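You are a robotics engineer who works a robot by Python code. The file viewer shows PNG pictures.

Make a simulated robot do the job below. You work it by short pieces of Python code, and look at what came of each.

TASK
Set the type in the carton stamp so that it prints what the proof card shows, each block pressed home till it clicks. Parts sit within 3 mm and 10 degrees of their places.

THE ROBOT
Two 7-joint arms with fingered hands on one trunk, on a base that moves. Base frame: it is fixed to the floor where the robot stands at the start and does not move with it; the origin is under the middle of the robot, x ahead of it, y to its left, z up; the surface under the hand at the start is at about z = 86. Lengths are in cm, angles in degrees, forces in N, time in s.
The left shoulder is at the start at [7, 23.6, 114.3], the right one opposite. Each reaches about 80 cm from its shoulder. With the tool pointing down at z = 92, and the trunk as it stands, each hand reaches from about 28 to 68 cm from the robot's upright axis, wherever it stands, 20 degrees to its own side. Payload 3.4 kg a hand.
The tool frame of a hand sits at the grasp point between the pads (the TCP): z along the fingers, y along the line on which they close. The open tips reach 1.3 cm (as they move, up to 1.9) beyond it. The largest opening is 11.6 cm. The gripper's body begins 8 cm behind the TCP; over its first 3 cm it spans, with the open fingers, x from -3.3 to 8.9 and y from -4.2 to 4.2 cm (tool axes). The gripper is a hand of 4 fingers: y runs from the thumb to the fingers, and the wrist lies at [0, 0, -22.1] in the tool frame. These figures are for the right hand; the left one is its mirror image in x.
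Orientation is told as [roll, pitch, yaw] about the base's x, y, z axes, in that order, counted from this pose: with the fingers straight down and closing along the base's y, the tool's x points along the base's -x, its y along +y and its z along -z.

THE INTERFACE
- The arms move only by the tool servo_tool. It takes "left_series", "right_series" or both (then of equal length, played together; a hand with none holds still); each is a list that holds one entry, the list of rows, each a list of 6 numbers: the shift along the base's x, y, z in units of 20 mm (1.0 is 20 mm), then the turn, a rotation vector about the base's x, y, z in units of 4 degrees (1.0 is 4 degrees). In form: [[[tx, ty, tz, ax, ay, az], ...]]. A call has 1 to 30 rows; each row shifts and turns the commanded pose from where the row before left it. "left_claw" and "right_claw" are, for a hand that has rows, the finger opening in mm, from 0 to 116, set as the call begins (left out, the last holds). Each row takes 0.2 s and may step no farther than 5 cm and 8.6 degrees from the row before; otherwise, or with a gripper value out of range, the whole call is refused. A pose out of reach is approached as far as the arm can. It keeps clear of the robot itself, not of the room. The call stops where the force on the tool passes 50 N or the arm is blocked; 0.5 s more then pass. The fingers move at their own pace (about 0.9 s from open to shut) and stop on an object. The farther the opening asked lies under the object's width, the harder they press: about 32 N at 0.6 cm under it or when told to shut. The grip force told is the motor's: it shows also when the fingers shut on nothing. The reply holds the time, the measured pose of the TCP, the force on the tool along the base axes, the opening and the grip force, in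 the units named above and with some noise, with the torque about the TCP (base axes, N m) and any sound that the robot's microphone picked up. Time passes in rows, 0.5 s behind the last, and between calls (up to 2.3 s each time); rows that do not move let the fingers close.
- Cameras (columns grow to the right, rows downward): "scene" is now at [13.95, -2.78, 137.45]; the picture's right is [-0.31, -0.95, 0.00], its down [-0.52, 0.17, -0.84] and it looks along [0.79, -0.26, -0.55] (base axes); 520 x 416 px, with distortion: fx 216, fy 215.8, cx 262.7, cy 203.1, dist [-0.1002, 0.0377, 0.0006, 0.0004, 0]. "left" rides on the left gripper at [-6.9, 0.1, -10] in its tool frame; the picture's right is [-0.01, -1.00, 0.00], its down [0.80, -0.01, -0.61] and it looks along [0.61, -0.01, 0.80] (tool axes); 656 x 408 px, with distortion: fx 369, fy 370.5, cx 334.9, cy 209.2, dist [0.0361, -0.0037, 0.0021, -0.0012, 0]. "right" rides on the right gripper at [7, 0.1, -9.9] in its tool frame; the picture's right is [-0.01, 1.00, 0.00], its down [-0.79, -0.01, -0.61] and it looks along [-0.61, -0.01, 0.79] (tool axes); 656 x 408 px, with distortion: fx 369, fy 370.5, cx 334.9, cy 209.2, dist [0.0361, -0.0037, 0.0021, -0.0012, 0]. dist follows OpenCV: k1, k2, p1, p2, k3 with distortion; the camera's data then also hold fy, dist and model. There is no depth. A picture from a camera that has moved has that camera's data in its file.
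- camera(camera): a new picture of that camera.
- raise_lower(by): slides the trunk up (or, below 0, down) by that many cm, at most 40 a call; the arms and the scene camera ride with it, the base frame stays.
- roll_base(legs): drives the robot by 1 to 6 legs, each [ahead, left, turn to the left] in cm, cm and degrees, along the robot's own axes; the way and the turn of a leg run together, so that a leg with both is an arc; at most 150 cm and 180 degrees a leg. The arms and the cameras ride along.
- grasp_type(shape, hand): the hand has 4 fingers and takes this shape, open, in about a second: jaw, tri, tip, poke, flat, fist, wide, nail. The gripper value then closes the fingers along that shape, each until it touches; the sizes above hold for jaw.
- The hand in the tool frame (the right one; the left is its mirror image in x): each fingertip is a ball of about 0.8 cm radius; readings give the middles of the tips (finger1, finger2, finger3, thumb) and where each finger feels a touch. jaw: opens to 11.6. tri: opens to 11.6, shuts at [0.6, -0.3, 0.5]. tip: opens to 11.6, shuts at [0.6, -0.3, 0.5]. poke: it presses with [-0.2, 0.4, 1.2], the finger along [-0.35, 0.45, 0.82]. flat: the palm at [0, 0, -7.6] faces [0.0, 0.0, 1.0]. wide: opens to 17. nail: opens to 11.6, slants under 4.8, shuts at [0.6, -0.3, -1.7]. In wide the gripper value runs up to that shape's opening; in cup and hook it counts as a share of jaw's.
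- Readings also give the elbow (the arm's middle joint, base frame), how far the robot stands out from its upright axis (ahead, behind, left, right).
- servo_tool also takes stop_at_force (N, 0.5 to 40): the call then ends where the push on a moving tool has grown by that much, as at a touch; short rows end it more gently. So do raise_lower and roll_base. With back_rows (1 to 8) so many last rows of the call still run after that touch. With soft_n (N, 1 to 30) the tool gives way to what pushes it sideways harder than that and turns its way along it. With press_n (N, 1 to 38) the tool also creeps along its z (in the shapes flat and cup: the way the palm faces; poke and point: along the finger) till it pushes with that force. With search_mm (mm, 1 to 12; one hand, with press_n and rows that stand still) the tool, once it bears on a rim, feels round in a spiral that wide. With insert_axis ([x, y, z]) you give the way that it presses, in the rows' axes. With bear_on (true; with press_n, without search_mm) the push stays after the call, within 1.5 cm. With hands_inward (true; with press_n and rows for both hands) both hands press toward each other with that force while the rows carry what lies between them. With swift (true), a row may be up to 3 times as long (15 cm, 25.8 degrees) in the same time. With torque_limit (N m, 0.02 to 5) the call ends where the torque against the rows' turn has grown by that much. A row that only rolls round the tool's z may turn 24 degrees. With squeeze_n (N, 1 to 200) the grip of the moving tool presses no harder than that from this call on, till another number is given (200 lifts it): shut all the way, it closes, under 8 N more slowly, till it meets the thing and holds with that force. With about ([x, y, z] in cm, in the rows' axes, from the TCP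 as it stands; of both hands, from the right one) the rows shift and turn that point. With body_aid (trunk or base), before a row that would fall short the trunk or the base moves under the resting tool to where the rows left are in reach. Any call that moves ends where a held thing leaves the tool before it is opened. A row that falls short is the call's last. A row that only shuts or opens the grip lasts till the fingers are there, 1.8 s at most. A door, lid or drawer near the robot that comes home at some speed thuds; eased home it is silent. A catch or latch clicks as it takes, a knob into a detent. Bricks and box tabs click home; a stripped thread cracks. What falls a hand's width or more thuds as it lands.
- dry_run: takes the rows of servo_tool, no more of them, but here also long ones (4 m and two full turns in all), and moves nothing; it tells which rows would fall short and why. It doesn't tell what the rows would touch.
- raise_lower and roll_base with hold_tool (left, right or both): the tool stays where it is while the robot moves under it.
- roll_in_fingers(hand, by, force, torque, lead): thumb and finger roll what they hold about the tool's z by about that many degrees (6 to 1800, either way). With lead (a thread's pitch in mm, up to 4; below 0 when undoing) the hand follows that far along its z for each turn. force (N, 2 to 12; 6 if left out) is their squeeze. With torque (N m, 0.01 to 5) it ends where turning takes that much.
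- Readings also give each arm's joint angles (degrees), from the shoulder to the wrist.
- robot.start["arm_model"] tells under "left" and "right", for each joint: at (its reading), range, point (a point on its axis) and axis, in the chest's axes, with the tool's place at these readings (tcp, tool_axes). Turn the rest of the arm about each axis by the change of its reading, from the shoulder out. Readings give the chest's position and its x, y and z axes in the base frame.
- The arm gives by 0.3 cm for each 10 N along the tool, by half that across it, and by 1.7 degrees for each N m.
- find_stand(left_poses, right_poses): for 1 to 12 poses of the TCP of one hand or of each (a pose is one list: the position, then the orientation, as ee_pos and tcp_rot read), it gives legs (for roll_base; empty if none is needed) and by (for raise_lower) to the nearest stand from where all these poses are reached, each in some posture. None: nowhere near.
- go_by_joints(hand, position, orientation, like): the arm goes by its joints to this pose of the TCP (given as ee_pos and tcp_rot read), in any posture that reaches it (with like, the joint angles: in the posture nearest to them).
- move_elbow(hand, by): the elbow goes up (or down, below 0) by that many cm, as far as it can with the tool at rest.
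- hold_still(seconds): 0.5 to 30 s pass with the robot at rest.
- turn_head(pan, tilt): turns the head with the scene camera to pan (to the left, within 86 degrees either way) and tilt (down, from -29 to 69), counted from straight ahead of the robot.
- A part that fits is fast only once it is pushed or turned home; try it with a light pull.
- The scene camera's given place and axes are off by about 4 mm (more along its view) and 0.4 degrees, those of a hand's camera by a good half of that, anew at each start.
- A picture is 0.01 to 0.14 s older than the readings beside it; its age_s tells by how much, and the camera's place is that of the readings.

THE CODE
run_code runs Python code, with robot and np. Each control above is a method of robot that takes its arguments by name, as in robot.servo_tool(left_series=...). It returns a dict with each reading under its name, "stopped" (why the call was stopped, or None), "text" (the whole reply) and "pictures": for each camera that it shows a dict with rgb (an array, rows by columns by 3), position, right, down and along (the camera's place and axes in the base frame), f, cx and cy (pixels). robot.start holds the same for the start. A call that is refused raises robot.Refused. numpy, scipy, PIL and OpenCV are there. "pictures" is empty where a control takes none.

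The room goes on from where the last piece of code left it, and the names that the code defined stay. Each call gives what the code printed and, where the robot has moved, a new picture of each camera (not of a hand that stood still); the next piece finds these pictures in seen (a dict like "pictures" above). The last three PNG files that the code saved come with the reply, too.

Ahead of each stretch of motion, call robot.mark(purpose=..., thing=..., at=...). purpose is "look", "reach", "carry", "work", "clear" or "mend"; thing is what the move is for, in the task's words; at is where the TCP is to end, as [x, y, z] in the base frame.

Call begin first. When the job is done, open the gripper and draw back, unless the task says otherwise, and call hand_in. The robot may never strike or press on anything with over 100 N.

Request:
begin()

```text
The code runs in /workdir/runs/start0.
time: 0.0
left_ee_pos: [48.5, 25.14, 104.76]
left_tcp_rot: [0.0, 0.1, -0.1]
left_ft_force: [-0.2, 0.7, -0.3]
left_torque: [-0.01, -0.03, 0.02]
left_width: 11.59
left_finger_force: 0.1
left_shape: jaw
left_fingertips: [[-1.88, 6.64, 0.56], [1.92, 6.52, 0.42], [1.88, -6.55, 0.53], [-1.92, -6.57, 0.46]]
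left_joint angles: [85.1, 49.2, -61.2, 95.6, -91.0, 115.2, -44.7]
left_elbow: [26.81, 42.89, 113.92]
right_ee_pos: [40.12, -19.09, 104.57]
right_tcp_rot: [0.0, 0.1, 0.0]
right_ft_force: [0.6, 0.4, 0.4]
right_torque: [-0.04, 0.01, 0.01]
right_width: 11.59
right_finger_force: 0.2
right_shape: jaw
right_fingertips: [[1.88, 6.53, 0.45], [-1.86, 6.59, 0.44], [-1.88, -6.56, 0.49], [1.87, -6.62, 0.49]]
right_joint angles: [83.2, 50.3, -58.7, 116.6, -81.9, 115.2, 156.9]
right_elbow: [26.33, -42.98, 113.3]
trunk travel left (down, up): [-65.0, 29.0]
robot x, y, heading: [0.37, 0.11, -0.2]
stands out: [58.0, 26.3, 50.2, 50.4]
chest position: [0.27, 0.07, 114.35]
chest axes: [[1.0, 0.0, -0.0028], [0.0, 1.0, -0.0001], [0.0028, 0.0001, 1.0]]
head pan, tilt: [-18.1, 33.2]
at 0 s; pictures: scene, right, left
```

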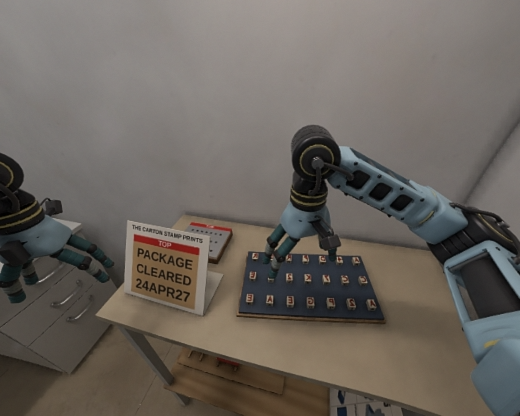

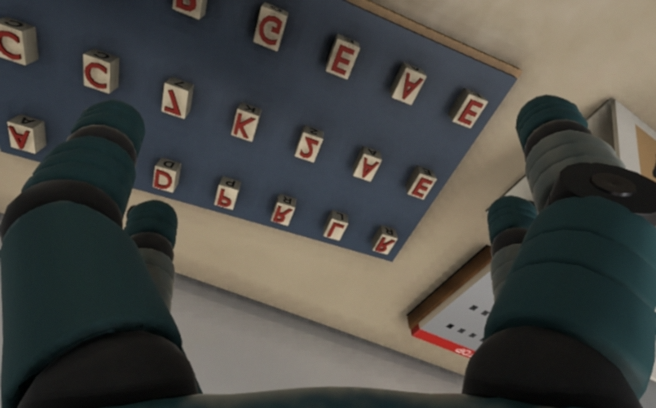

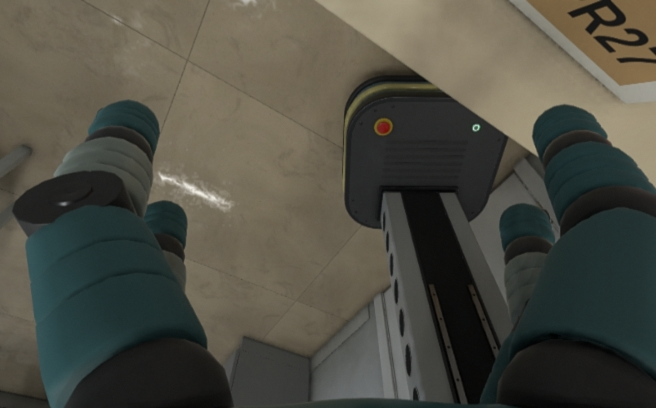

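```python
import cv2, json
from PIL import Image
print(robot.start.keys())
for k,v in robot.start['pictures'].items():
    print(k, {a:(b if a!='rgb' else b.shape) for a,b in v.items()})
print(json.dumps(robot.start['arm_model'],default=str))
def save(img,name,s=1,box=None):
    if box: img=img[box[1]:box[3],box[0]:box[2]]
    im=cv2.resize(img,None,fx=s,fy=s,interpolation=cv2.INTER_CUBIC)
    Image.fromarray(im).save(name)
P=robot.start['pictures']
save(P['scene']['rgb'],'a.png',4,(100,190,400,340))
save(P['right']['rgb'],'b.png',2)
```

```text
dict_keys(['stopped', 'text', 'time', 'left_ee_pos', 'left_tcp_rot', 'left_ft_force', 'left_torque', 'left_width', 'left_finger_force', 'left_shape', 'left_fingertips', 'left_joint angles', 'left_elbow', 'right_ee_pos', 'right_tcp_rot', 'right_ft_force', 'right_torque', 'right_width', 'right_finger_force', 'right_shape', 'right_fingertips', 'right_joint angles', 'right_elbow', 'trunk travel left (down, up)', 'robot x, y, heading', 'stands out', 'chest position', 'chest axes', 'head pan, tilt', 'pictures', 'arm_model'])
scene {'position': array([ 13.95,  -2.78, 137.45]), 'right': array([-0.3105, -0.9506,  0.001 ]), 'down': array([-0.5227,  0.1699, -0.8354]), 'along': array([ 0.7939, -0.2599, -0.5497]), 'f': 216.0, 'cx': 262.7, 'cy': 203.1, 'fy': 215.8, 'dist': array([-0.1002,  0.0377,  0.0006,  0.0004,  0.    ]), 'model': 'radial', 'age_s': 0.03, 'rgb': (416, 520, 3)}
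right {'position': array([ 33.14, -18.98, 114.44]), 'right': array([ 0.0093,  1.    , -0.0016]), 'down': array([ 0.7955, -0.0063,  0.6059]), 'along': array([ 0.6059, -0.0069, -0.7955]), 'f': 369.0, 'cx': 334.9, 'cy': 209.2, 'fy': 370.5, 'dist': array([ 0.0361, -0.0037,  0.0021, -0.0012,  0.    ]), 'model': 'radial', 'age_s': 0.04, 'rgb': (408, 656, 3)}
left {'position': array([ 55.45,  25.36, 114.56]), 'right': array([ 8.4e-03, -1.0e+00,  4.0e-04]), 'down': array([-0.7939, -0.0064,  0.608 ]), 'along': array([-0.608 , -0.0054, -0.794 ]), 'f': 369.0, 'cx': 334.9, 'cy': 209.2, 'fy': 370.5, 'dist': array([ 0.0361, -0.0037,  0.0021, -0.0012,  0.    ]), 'model': 'radial', 'age_s': 0.039, 'rgb': (408, 656, 3)}
{"left": {"at": [85.14, 49.25, -61.19, 95.56, -90.95, 115.22, -44.7], "range": [[-66.0, 170.0], [-23.0, 147.0], [-147.0, 147.0], [2.0, 144.0], [-164.0, 164.0], [-115.0, 115.0], [-172.0, 172.0]], "point": [[6.68, 16.91, 0.03], [6.68, 23.6, 0.03], [12.02, 29.81, -0.41], [26.48, 42.68, -0.21], [34.7, 38.44, 3.92], [47.8, 25.17, 12.78], [47.82, 25.17, 7.28]], "axis": [[0.0, -1.0, -0.0001], [0.082, -0.0001, 0.9966], [-0.6506, -0.7576, 0.0534], [0.292, -0.3145, -0.9032], [-0.6347, 0.6428, -0.429], [0.7105, 0.7037, 0.0031], [-0.0044, 0.0001, 1.0]], "slides": [false, false, false, false, false, false, false], "tcp": [47.89, 25.17, -9.37], "tool_axes": [[-1.0, -0.0003, -0.0044], [-0.0003, 1.0, -0.0001], [0.0044, -0.0001, -1.0]]}, "right": {"at": [83.23, 50.28, -58.7, 116.6, -81.93, 115.19, 156.92], "range": [[-66.0, 170.0], [-23.0, 147.0], [-147.0, 147.0], [2.0, 144.0], [-164.0, 164.0], [-115.0, 115.0], [-172.0, 172.0]], "point": [[6.68, -16.93, 0.03], [6.68, -23.62, 0.03], [11.89, -29.93, -0.58], [26.08, -43.09, -0.73], [32.05, -36.28, 3.8], [39.34, -19.1, 12.61], [39.37, -19.1,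 7.11]], "axis": [[0.0, -1.0, -0.0001], [-0.1151, 0.0001, -0.9934], [0.6347, -0.7692, -0.0736], [-0.2986, -0.3321, 0.8947], [0.3531, 0.8326, 0.4268], [-0.9198, 0.3924, -0.0045], [0.0047, -0.0005, -1.0]], "slides": [false, false, false, false, false, false, false], "tcp": [39.44, -19.11, -9.54], "tool_axes": [[-1.0, 0.0004, -0.0047], [0.0004, 1.0, -0.0005], [0.0047, -0.0005, -1.0]]}}
at 0 s; pictures: a.png, b.png
```

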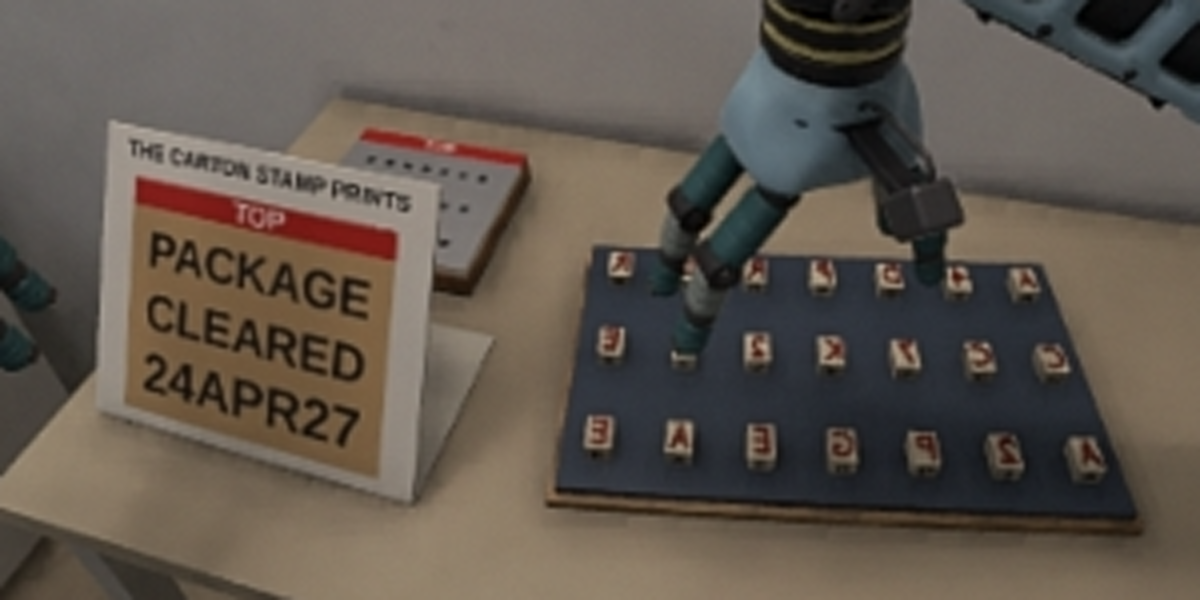

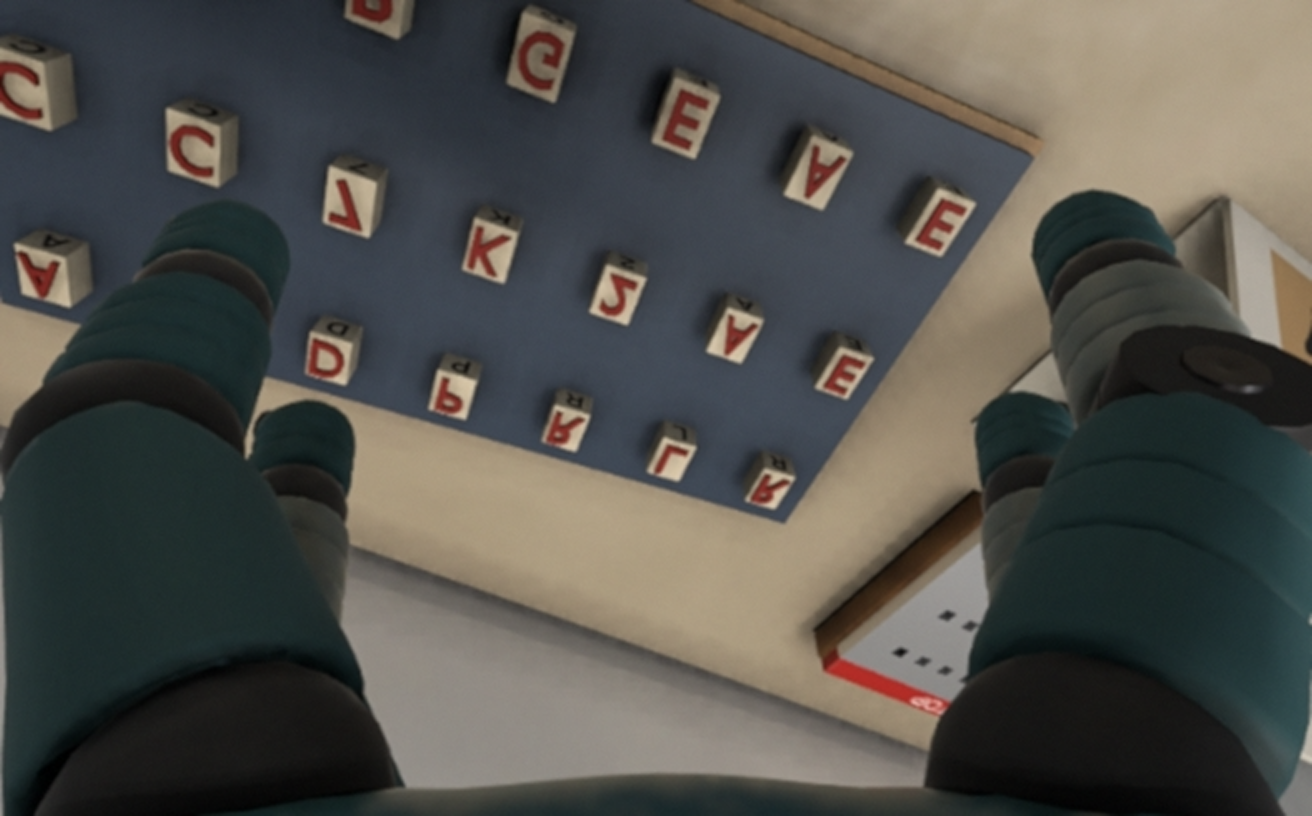

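```python
def Kmat(c): return np.array([[c['f'],0,c['cx']],[0,c.get('fy',c['f']),c['cy']],[0,0,1.]])
def Rcam(c):
    R=np.array([c['right'],c['down'],c['along']],float).T
    u,s,vt=np.linalg.svd(R); return u@vt
def rays(c,px):
    px=np.array(px,float).reshape(-1,1,2)
    n=cv2.undistortPointsIter(px,Kmat(c),np.array(c['dist'],float),None,None,(cv2.TERM_CRITERIA_COUNT|cv2.TERM_CRITERIA_EPS,50,1e-9)).reshape(-1,2)
    d=np.c_[n,np.ones(len(n))]@Rcam(c).T
    return d/np.linalg.norm(d,axis=1)[:,None]
def onz(c,px,z):
    d=rays(c,px); p=np.array(c['position'],float)
    return p+d*((z-p[2])/d[:,2])[:,None]
def proj(c,X):
    X=np.array(X,float).reshape(-1,3)
    Y=(X-np.array(c['position']))@Rcam(c)
    x=Y[:,0]/Y[:,2]; y=Y[:,1]/Y[:,2]; k1,k2,p1,p2,k3=c['dist']
    r2=x*x+y*y; f=1+k1*r2+k2*r2**2+k3*r2**3
    xd=x*f+2*p1*x*y+p2*(r2+2*x*x); yd=y*f+p1*(r2+2*y*y)+2*p2*x*y
    return np.c_[c['f']*xd+c['cx'],c['fy']*yd+c['cy']]
def tri(obs):
    A=np.zeros((3,3));b=np.zeros(3)
    for c,px in obs:
        d=rays(c,px)[0];M=np.eye(3)-np.outer(d,d);A+=M;b+=M@np.array(c['position'])
    X=np.linalg.solve(A,b)
    return X,[np.round(proj(c,X)[0]-px,1) for c,px in obs]
def avg(cam,n=6):
    L=[robot.camera(camera=cam)['pictures'][cam] for i in range(n)]
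    c=dict(L[-1]); c['rgb']=np.clip(np.mean([l['rgb'].astype(float) for l in L],0)+.5,0,255).astype(np.uint8)
    for k in ['position','right','down','along']: c[k]=np.mean([l[k] for l in L],0)
    return c
def ortho(c,x0,x1,y0,y1,z,s=40,yaw=0,org=(0,0)):
    # top view: picture up = +x, picture left = +y (in a frame turned by yaw about org)
    xs=np.arange(x1,x0,-1/s); ys=np.arange(y1,y0,-1/s)
    Y,X=np.meshgrid(ys,xs); a=np.radians(yaw)
    W=np.c_[org[0]+np.cos(a)*X.ravel()-np.sin(a)*Y.ravel(),org[1]+np.sin(a)*X.ravel()+np.cos(a)*Y.ravel(),np.full(X.size,z)]
    uv=proj(c,W).astype(np.float32)
    return cv2.remap(c['rgb'],uv[:,0].reshape(X.shape),uv[:,1].reshape(X.shape),cv2.INTER_CUBIC)
S0=avg('scene',8); R0=avg('right',6)
print(S0['position'],R0['position'])
pairs={'matFL':((248.5,251.5),(393,260.5)),'matNL':((239,312.5),(516,78)),'stampFR':((231.5,231),(413.5,333)),'R1':((255,256),(384,245)),'E2':((252.5,275),(421,186.5)),'E3':((249.5,298),(469,111)),'K':((307.5,278),(244,125)),'C':((363,280),(10,45))}
for k,(a,b) in pairs.items():
    print(k,tri([(S0,a),(R0,b)]))
save(S0['rgb'],'a.png',8,(170,205,250,275))
save(R0['rgb'],'b.png',5,(140,0,460,270))
save(S0['rgb'],'c.png',8,(230,240,395,330))
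```

```text
[ 13.95  -2.78 137.45] [ 33.14 -18.98 114.44]
matFL (array([ 60.38534988, -13.3803741 ,  87.81427121]), [array([0.1, 1. ]), array([-0.2,  3. ])])
matNL (array([42.06103823, -6.09238271, 87.58573914]), [array([0.3, 0.4]), array([0.5, 1.7])])
stampFR (array([ 71.0933827 , -10.17732173,  88.60458513]), [array([-0. ,  0.2]), array([-0.1,  0.5])])
R1 (array([ 57.27529971, -14.59330833,  88.72359516]), [array([0.1, 0.7]), array([-0.1,  2.2])])
E2 (array([ 50.55100834, -11.96925721,  88.96135525]), [array([0.4, 0.9]), array([0.5, 3.1])])
E3 (array([44.00392631, -9.37693149, 89.04576257]), [array([0.6, 0.9]), array([1.1, 3.5])])
K (array([ 44.42230563, -25.43337301,  89.95082239]), [array([0.7, 0.4]), array([2.2, 2.2])])
C (array([ 39.03644985, -38.88501298,  90.0133966 ]), [array([-0.1,  0.1]), array([-0.9,  0.2])])
at 0 s; pictures: a.png, b.png, c.png
```

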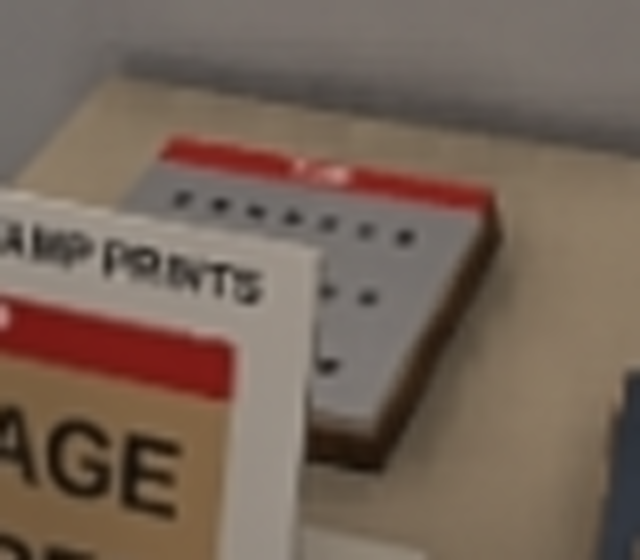

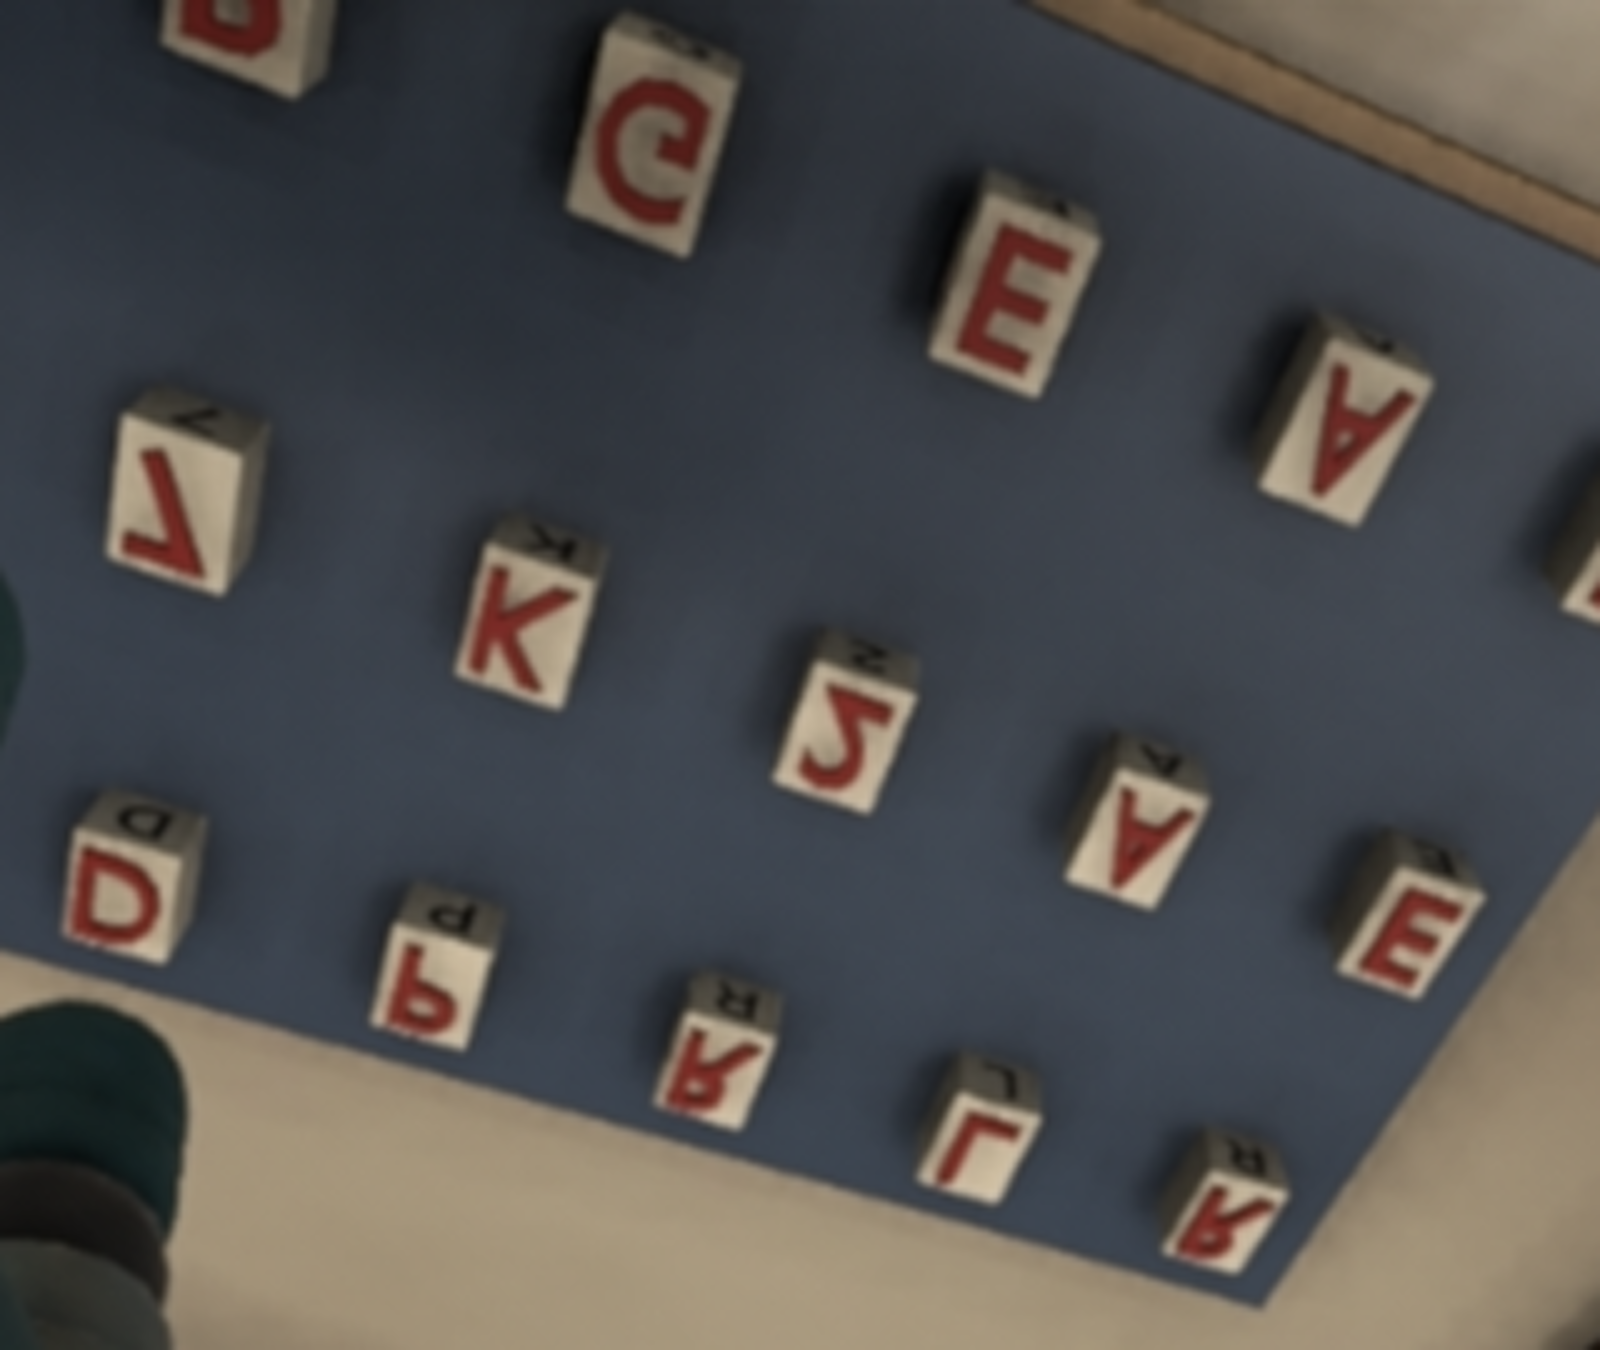

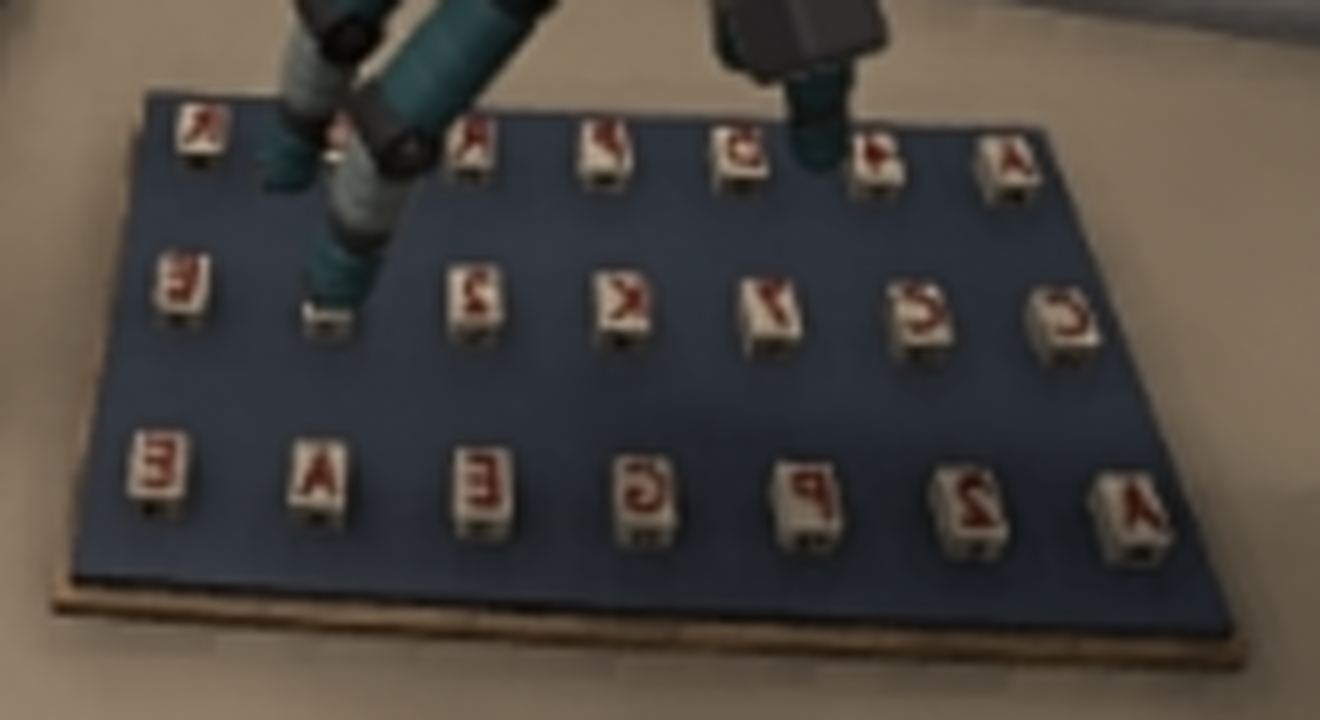

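```python
def grid(im,x1,y1,s,step=5):
    im=im.copy()
    H,W=im.shape[:2]
    for x in np.arange(np.floor(x1/step)*step,x1-H/s,-step):
        r=int(round((x1-x)*s)); cv2.line(im,(0,r),(W,r),(0,255,0),1); cv2.putText(im,'%g'%x,(2,r-2),0,0.5,(255,255,0),1)
    for y in np.arange(np.floor(y1/step)*step,y1-W/s,-step):
        c=int(round((y1-y)*s)); cv2.line(im,(c,0),(c,H),(0,255,0),1); cv2.putText(im,'%g'%y,(c+2,12),0,0.5,(255,255,0),1)
    return im
Image.fromarray(grid(ortho(S0,20,85,-55,20,89,16),85,20,16)).save('a.png')
Image.fromarray(grid(ortho(R0,30,80,-50,5,89,22),80,5,22)).save('b.png')
save(R0['rgb'],'c.png',10,(400,240,500,370))
```

```text
at 0 s; pictures: a.png, b.png, c.png
```

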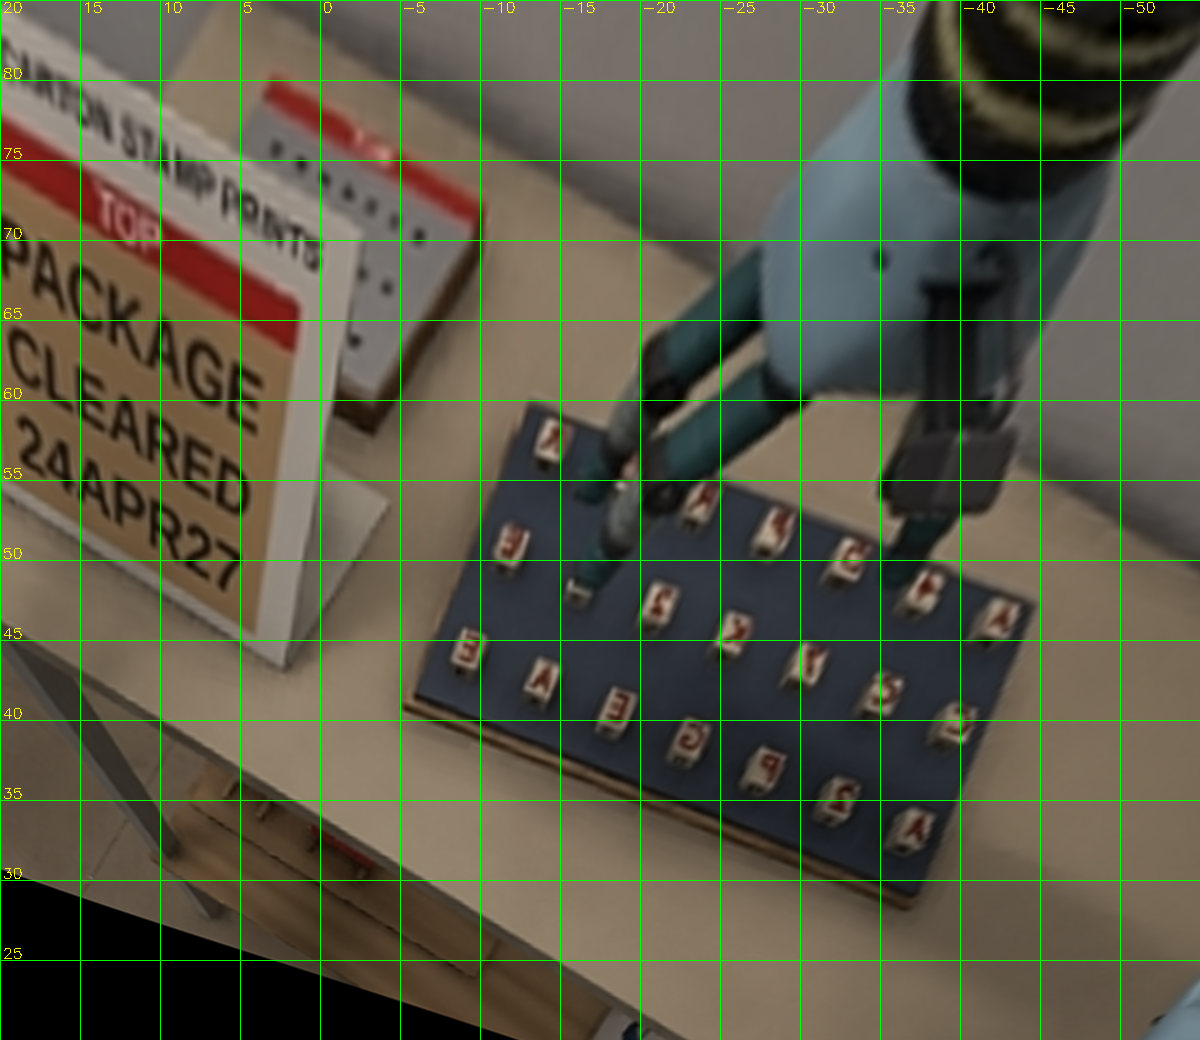

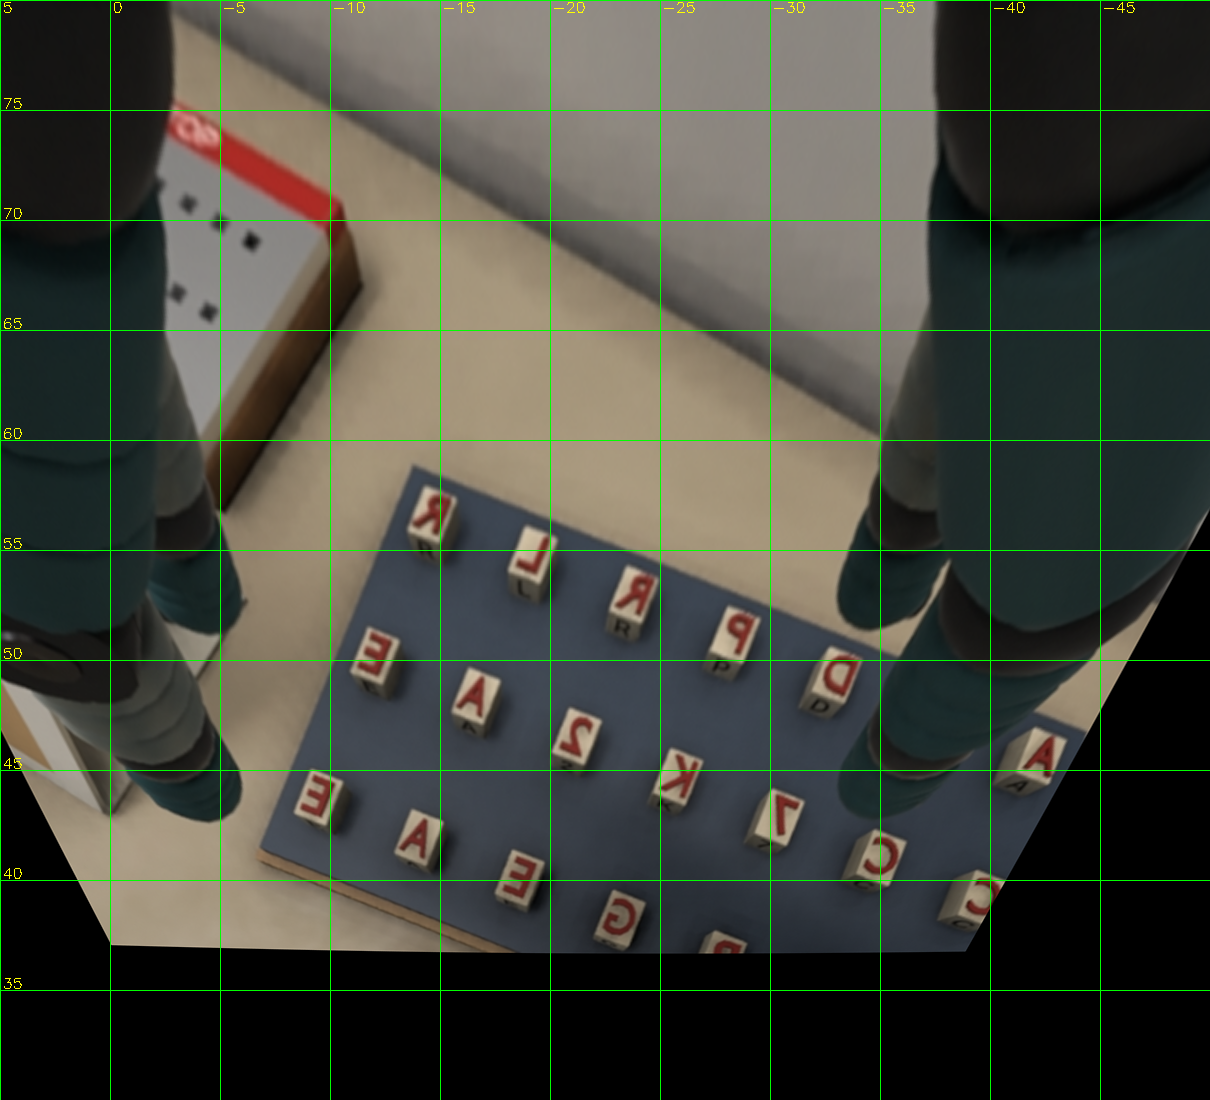

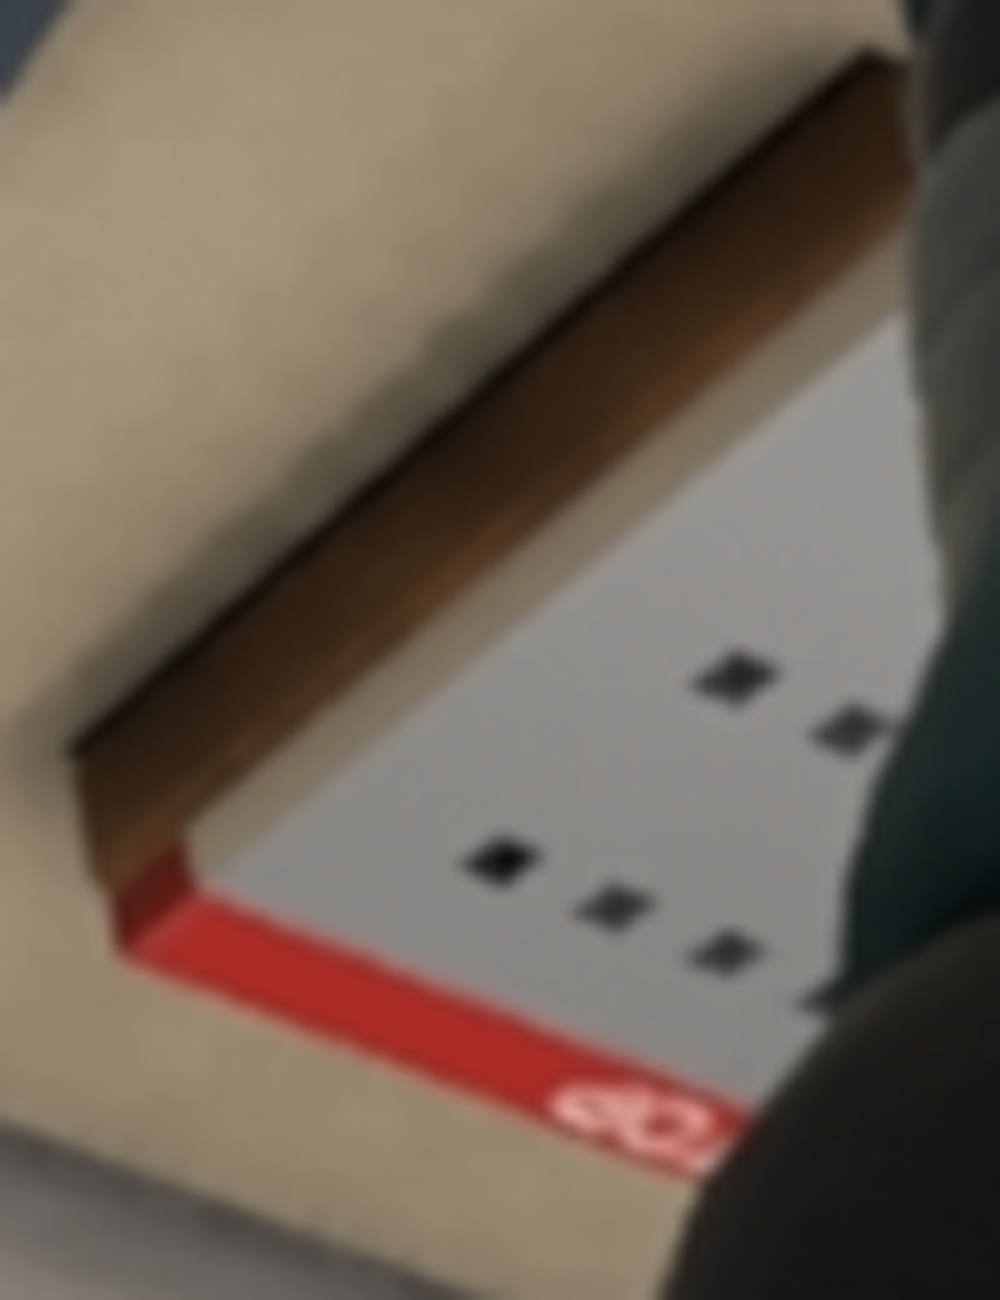

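```python
L0=avg('left',4)
def gam(im,g=0.6): return (255*(im/255.)**g).astype(np.uint8)
save(gam(S0['rgb']),'a.png',3)
Image.fromarray(grid(gam(ortho(S0,0,160,-80,120,0,6)),160,120,6,20)).save('b.png')
Image.fromarray(grid(gam(ortho(L0,-60,80,-60,120,0,6)),80,120,6,20)).save('c.png')
nv=np.array([np.cos(np.radians(-31)),np.sin(np.radians(-31)),0]); tv=np.array([-nv[1],nv[0],0])
for nm,p in {'tblNL':(96,316),'tblEdge':(330,381),'tblEdge2':(440,416),'tblFL':(184,214),'cardBR':(203,315),'cardBL':(124,293),'footR':(223,275)}.items():
    X=onz(S0,p,86)[0]; print(nm,X.round(1),round(X@nv,1),round(X@tv,1))
for p in [(316,0),(420,78),(535,152)]:
    X=onz(L0,p,86)[0]; print(X.round(1),round(X@nv,1),round(X@tv,1))
for z in (98,100,102,104,106):
    for p in [(209.5,236),(127.5,220.5)]:
        X=onz(S0,p,z)[0]; print(z,X.round(1),round(X@nv,1),round(X@tv,1))
```

```text
tblNL [52.4 28.5 86. ] 30.2 51.4
tblEdge [ 23.4 -19.9  86. ] 30.3 -5.0
tblEdge2 [ 13.2 -35.7  86. ] 29.7 -23.8
tblFL [90.5  5.9 86. ] 74.5 51.7
cardBR [45.1  2.5 86. ] 37.3 25.4
cardBL [57.5 22.9 86. ] 37.5 49.2
footR [55.7 -4.3 86. ] 50.0 25.0
[51.3 26.6 86. ] 30.3 49.2
[46.2 18.8 86. ] 30.0 39.9
[40.   7.9 86. ] 30.2 27.4
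98 [59.9 -2.6 98. ] 52.7 28.6
98 [74.5 20.9 98. ] 53.1 56.3
100 [ 57.6  -2.7 100. ] 50.7 27.4
100 [ 71.5  19.7 100. ] 51.1 53.7
102 [ 55.3  -2.7 102. ] 48.8 26.2
102 [ 68.4  18.5 102. ] 49.1 51.1
104 [ 52.9  -2.7 104. ] 46.8 25.0
104 [ 65.3  17.3 104. ] 47.1 48.5
106 [ 50.6  -2.7 106. ] 44.8 23.8
106 [ 62.2  16.1 106. ] 45.1 45.8
at 0 s; pictures: a.png, b.png, c.png
```

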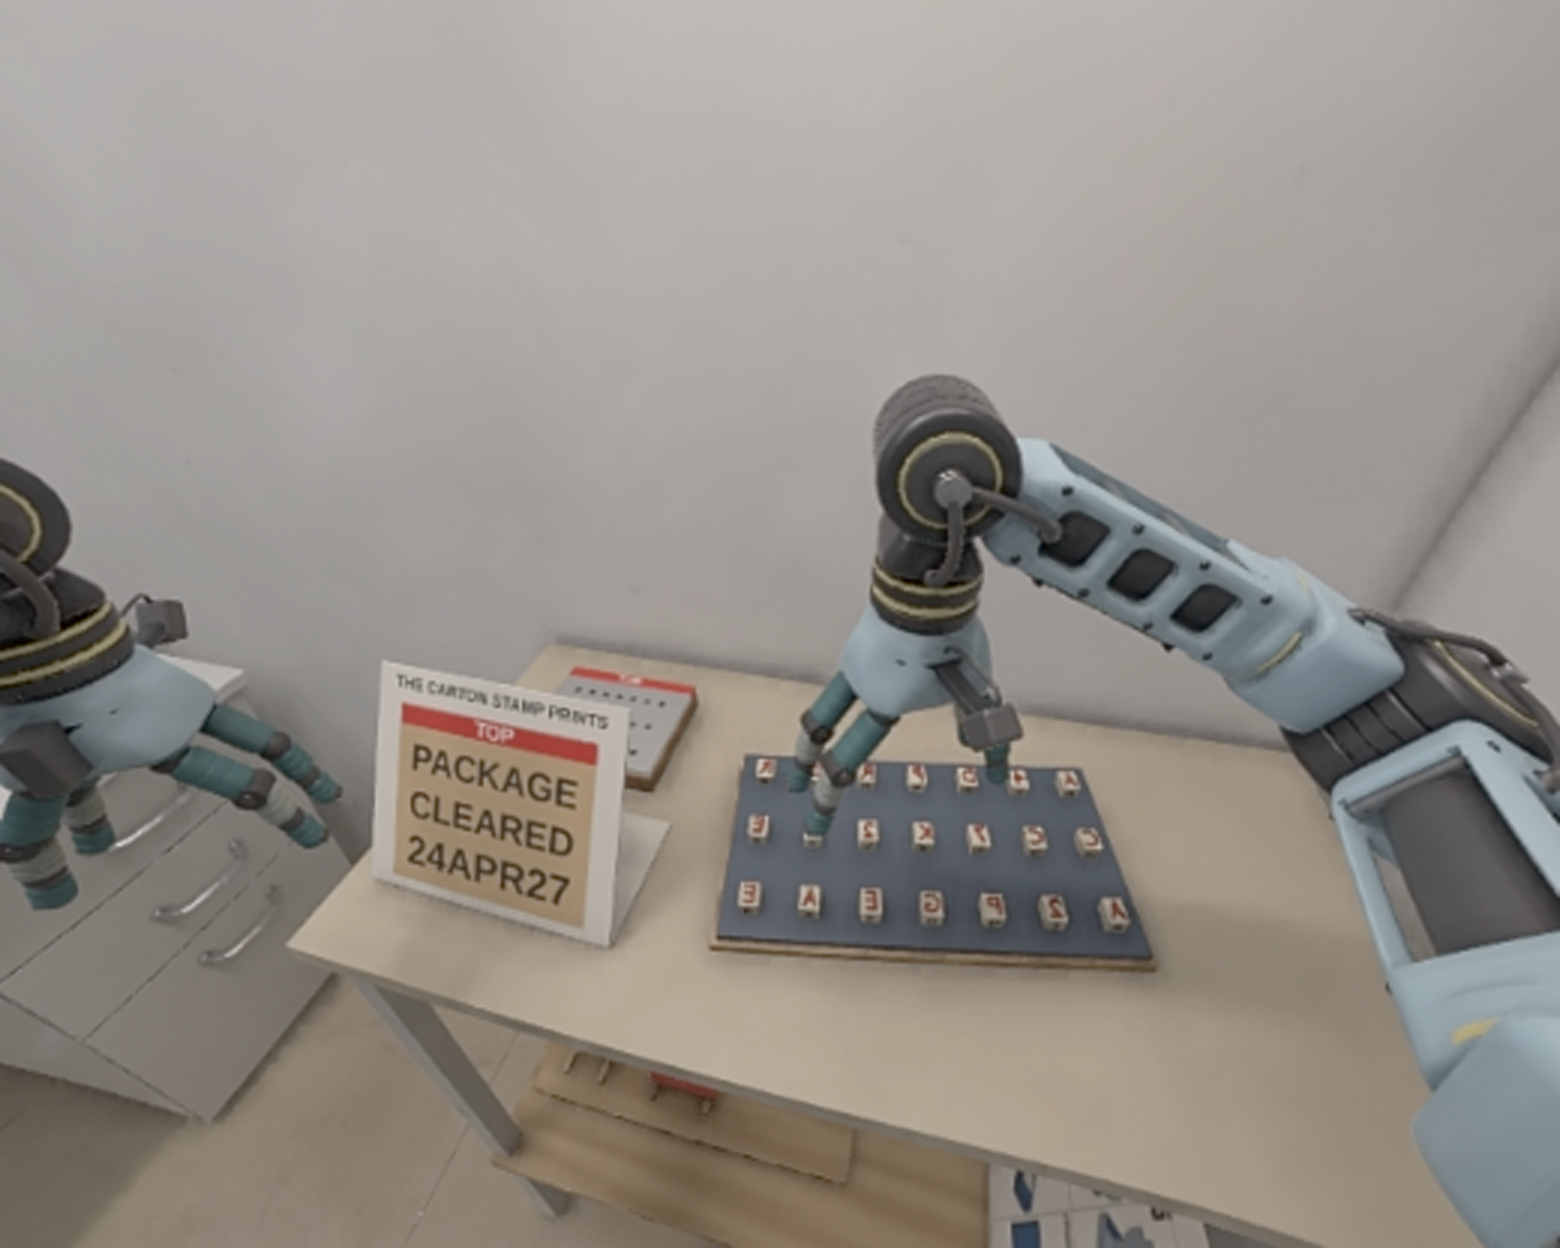

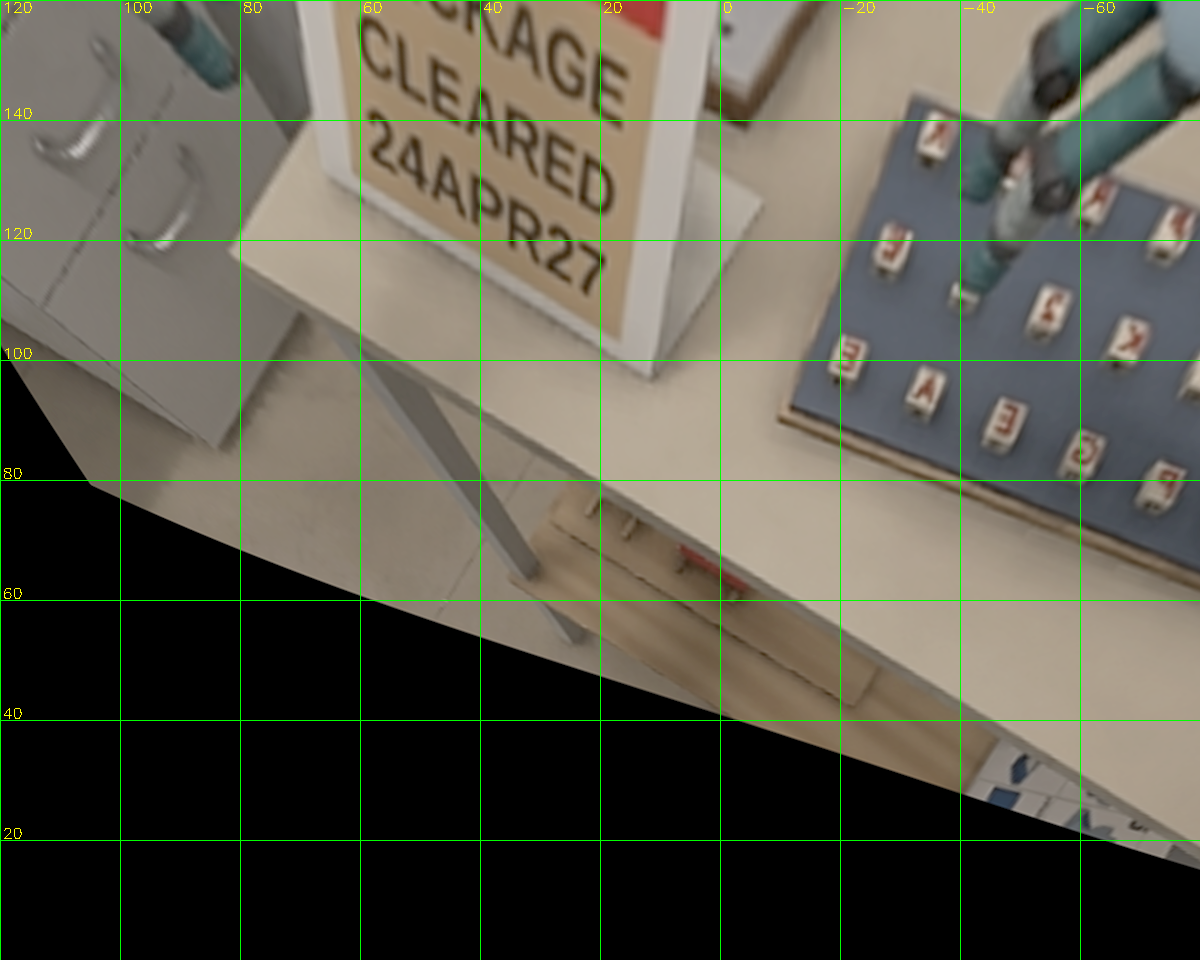

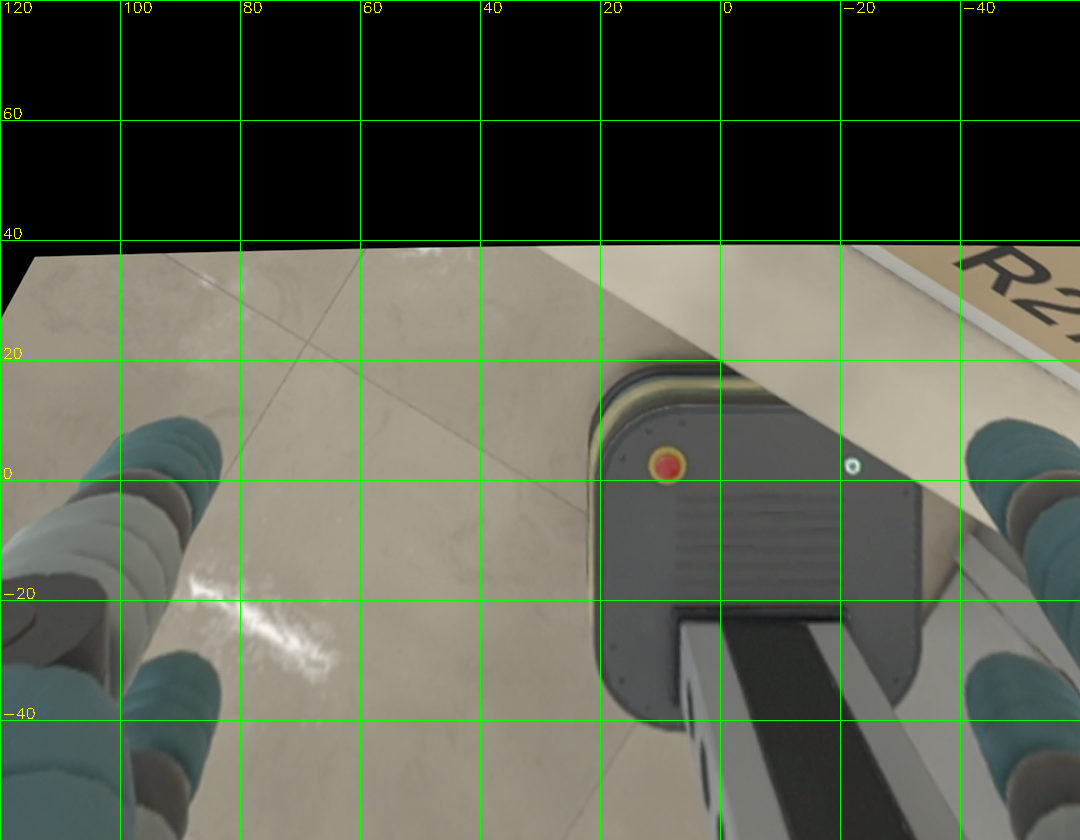

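```python
def brief(r,h='right'):
    print('t',r['time'],'stop:',r['stopped'],'| pos',r[h+'_ee_pos'],'rot',r[h+'_tcp_rot'],'F',r[h+'_ft_force'],'T',r[h+'_torque'],'w',r[h+'_width'],'grip',r[h+'_finger_force'])
robot.mark(purpose='reach',thing='type blocks and carton stamp',at=[40.1,-19.1,104.6])
r=robot.raise_lower(by=8,hold_tool='right'); brief(r)
r=robot.roll_base(legs=[[15.3,25.8,0]],hold_tool='right'); print(r['text'])
```

```text
t 1.8 stop: None | pos [40.01, -19.08, 104.52] rot [-0.1, 0.1, 0.0] F [0.5, 0.5, 0.7] T [0.0, -0.04, 0.02] w 11.59 grip 0.2
time: 8.4
left_ee_pos: [63.56, 50.44, 112.67]
left_tcp_rot: [0.0, 0.1, -0.1]
left_ft_force: [0.6, -0.5, 0.1]
left_torque: [0.02, 0.03, 0.03]
left_width: 11.59
left_finger_force: 0.1
left_shape: jaw
left_fingertips: [[-1.88, 6.64, 0.56], [1.92, 6.52, 0.42], [1.88, -6.55, 0.53], [-1.92, -6.57, 0.46]]
left_joint angles: [85.0, 49.1, -61.2, 95.2, -91.2, 115.1, -44.9]
left_elbow: [41.96, 68.15, 122.09]
right_ee_pos: [39.91, -19.59, 104.59]
right_tcp_rot: [0.0, 0.1, 0.0]
right_ft_force: [-0.8, 0.3, 1.1]
right_torque: [-0.02, 0.03, 0.0]
right_width: 11.59
right_finger_force: 0.1
right_shape: jaw
right_fingertips: [[1.88, 6.53, 0.45], [-1.86, 6.59, 0.44], [-1.88, -6.56, 0.49], [1.87, -6.62, 0.49]]
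right_joint angles: [71.3, 125.9, -68.6, 134.1, -78.1, 86.8, 100.0]
right_elbow: [9.27, -21.88, 127.86]
trunk travel left (down, up): [-73.1, 20.9]
robot x, y, heading: [15.21, 25.26, 0.2]
stands out: [58.0, 26.3, 50.1, 53.9]
chest position: [15.27, 25.35, 122.37]
chest axes: [[1.0, -0.0001, -0.0013], [0.0001, 1.0, 0.0006], [0.0013, -0.0006, 1.0]]
head pan, tilt: [-18.1, 33.2]
at 8 s; pictures: scene, right, left
```

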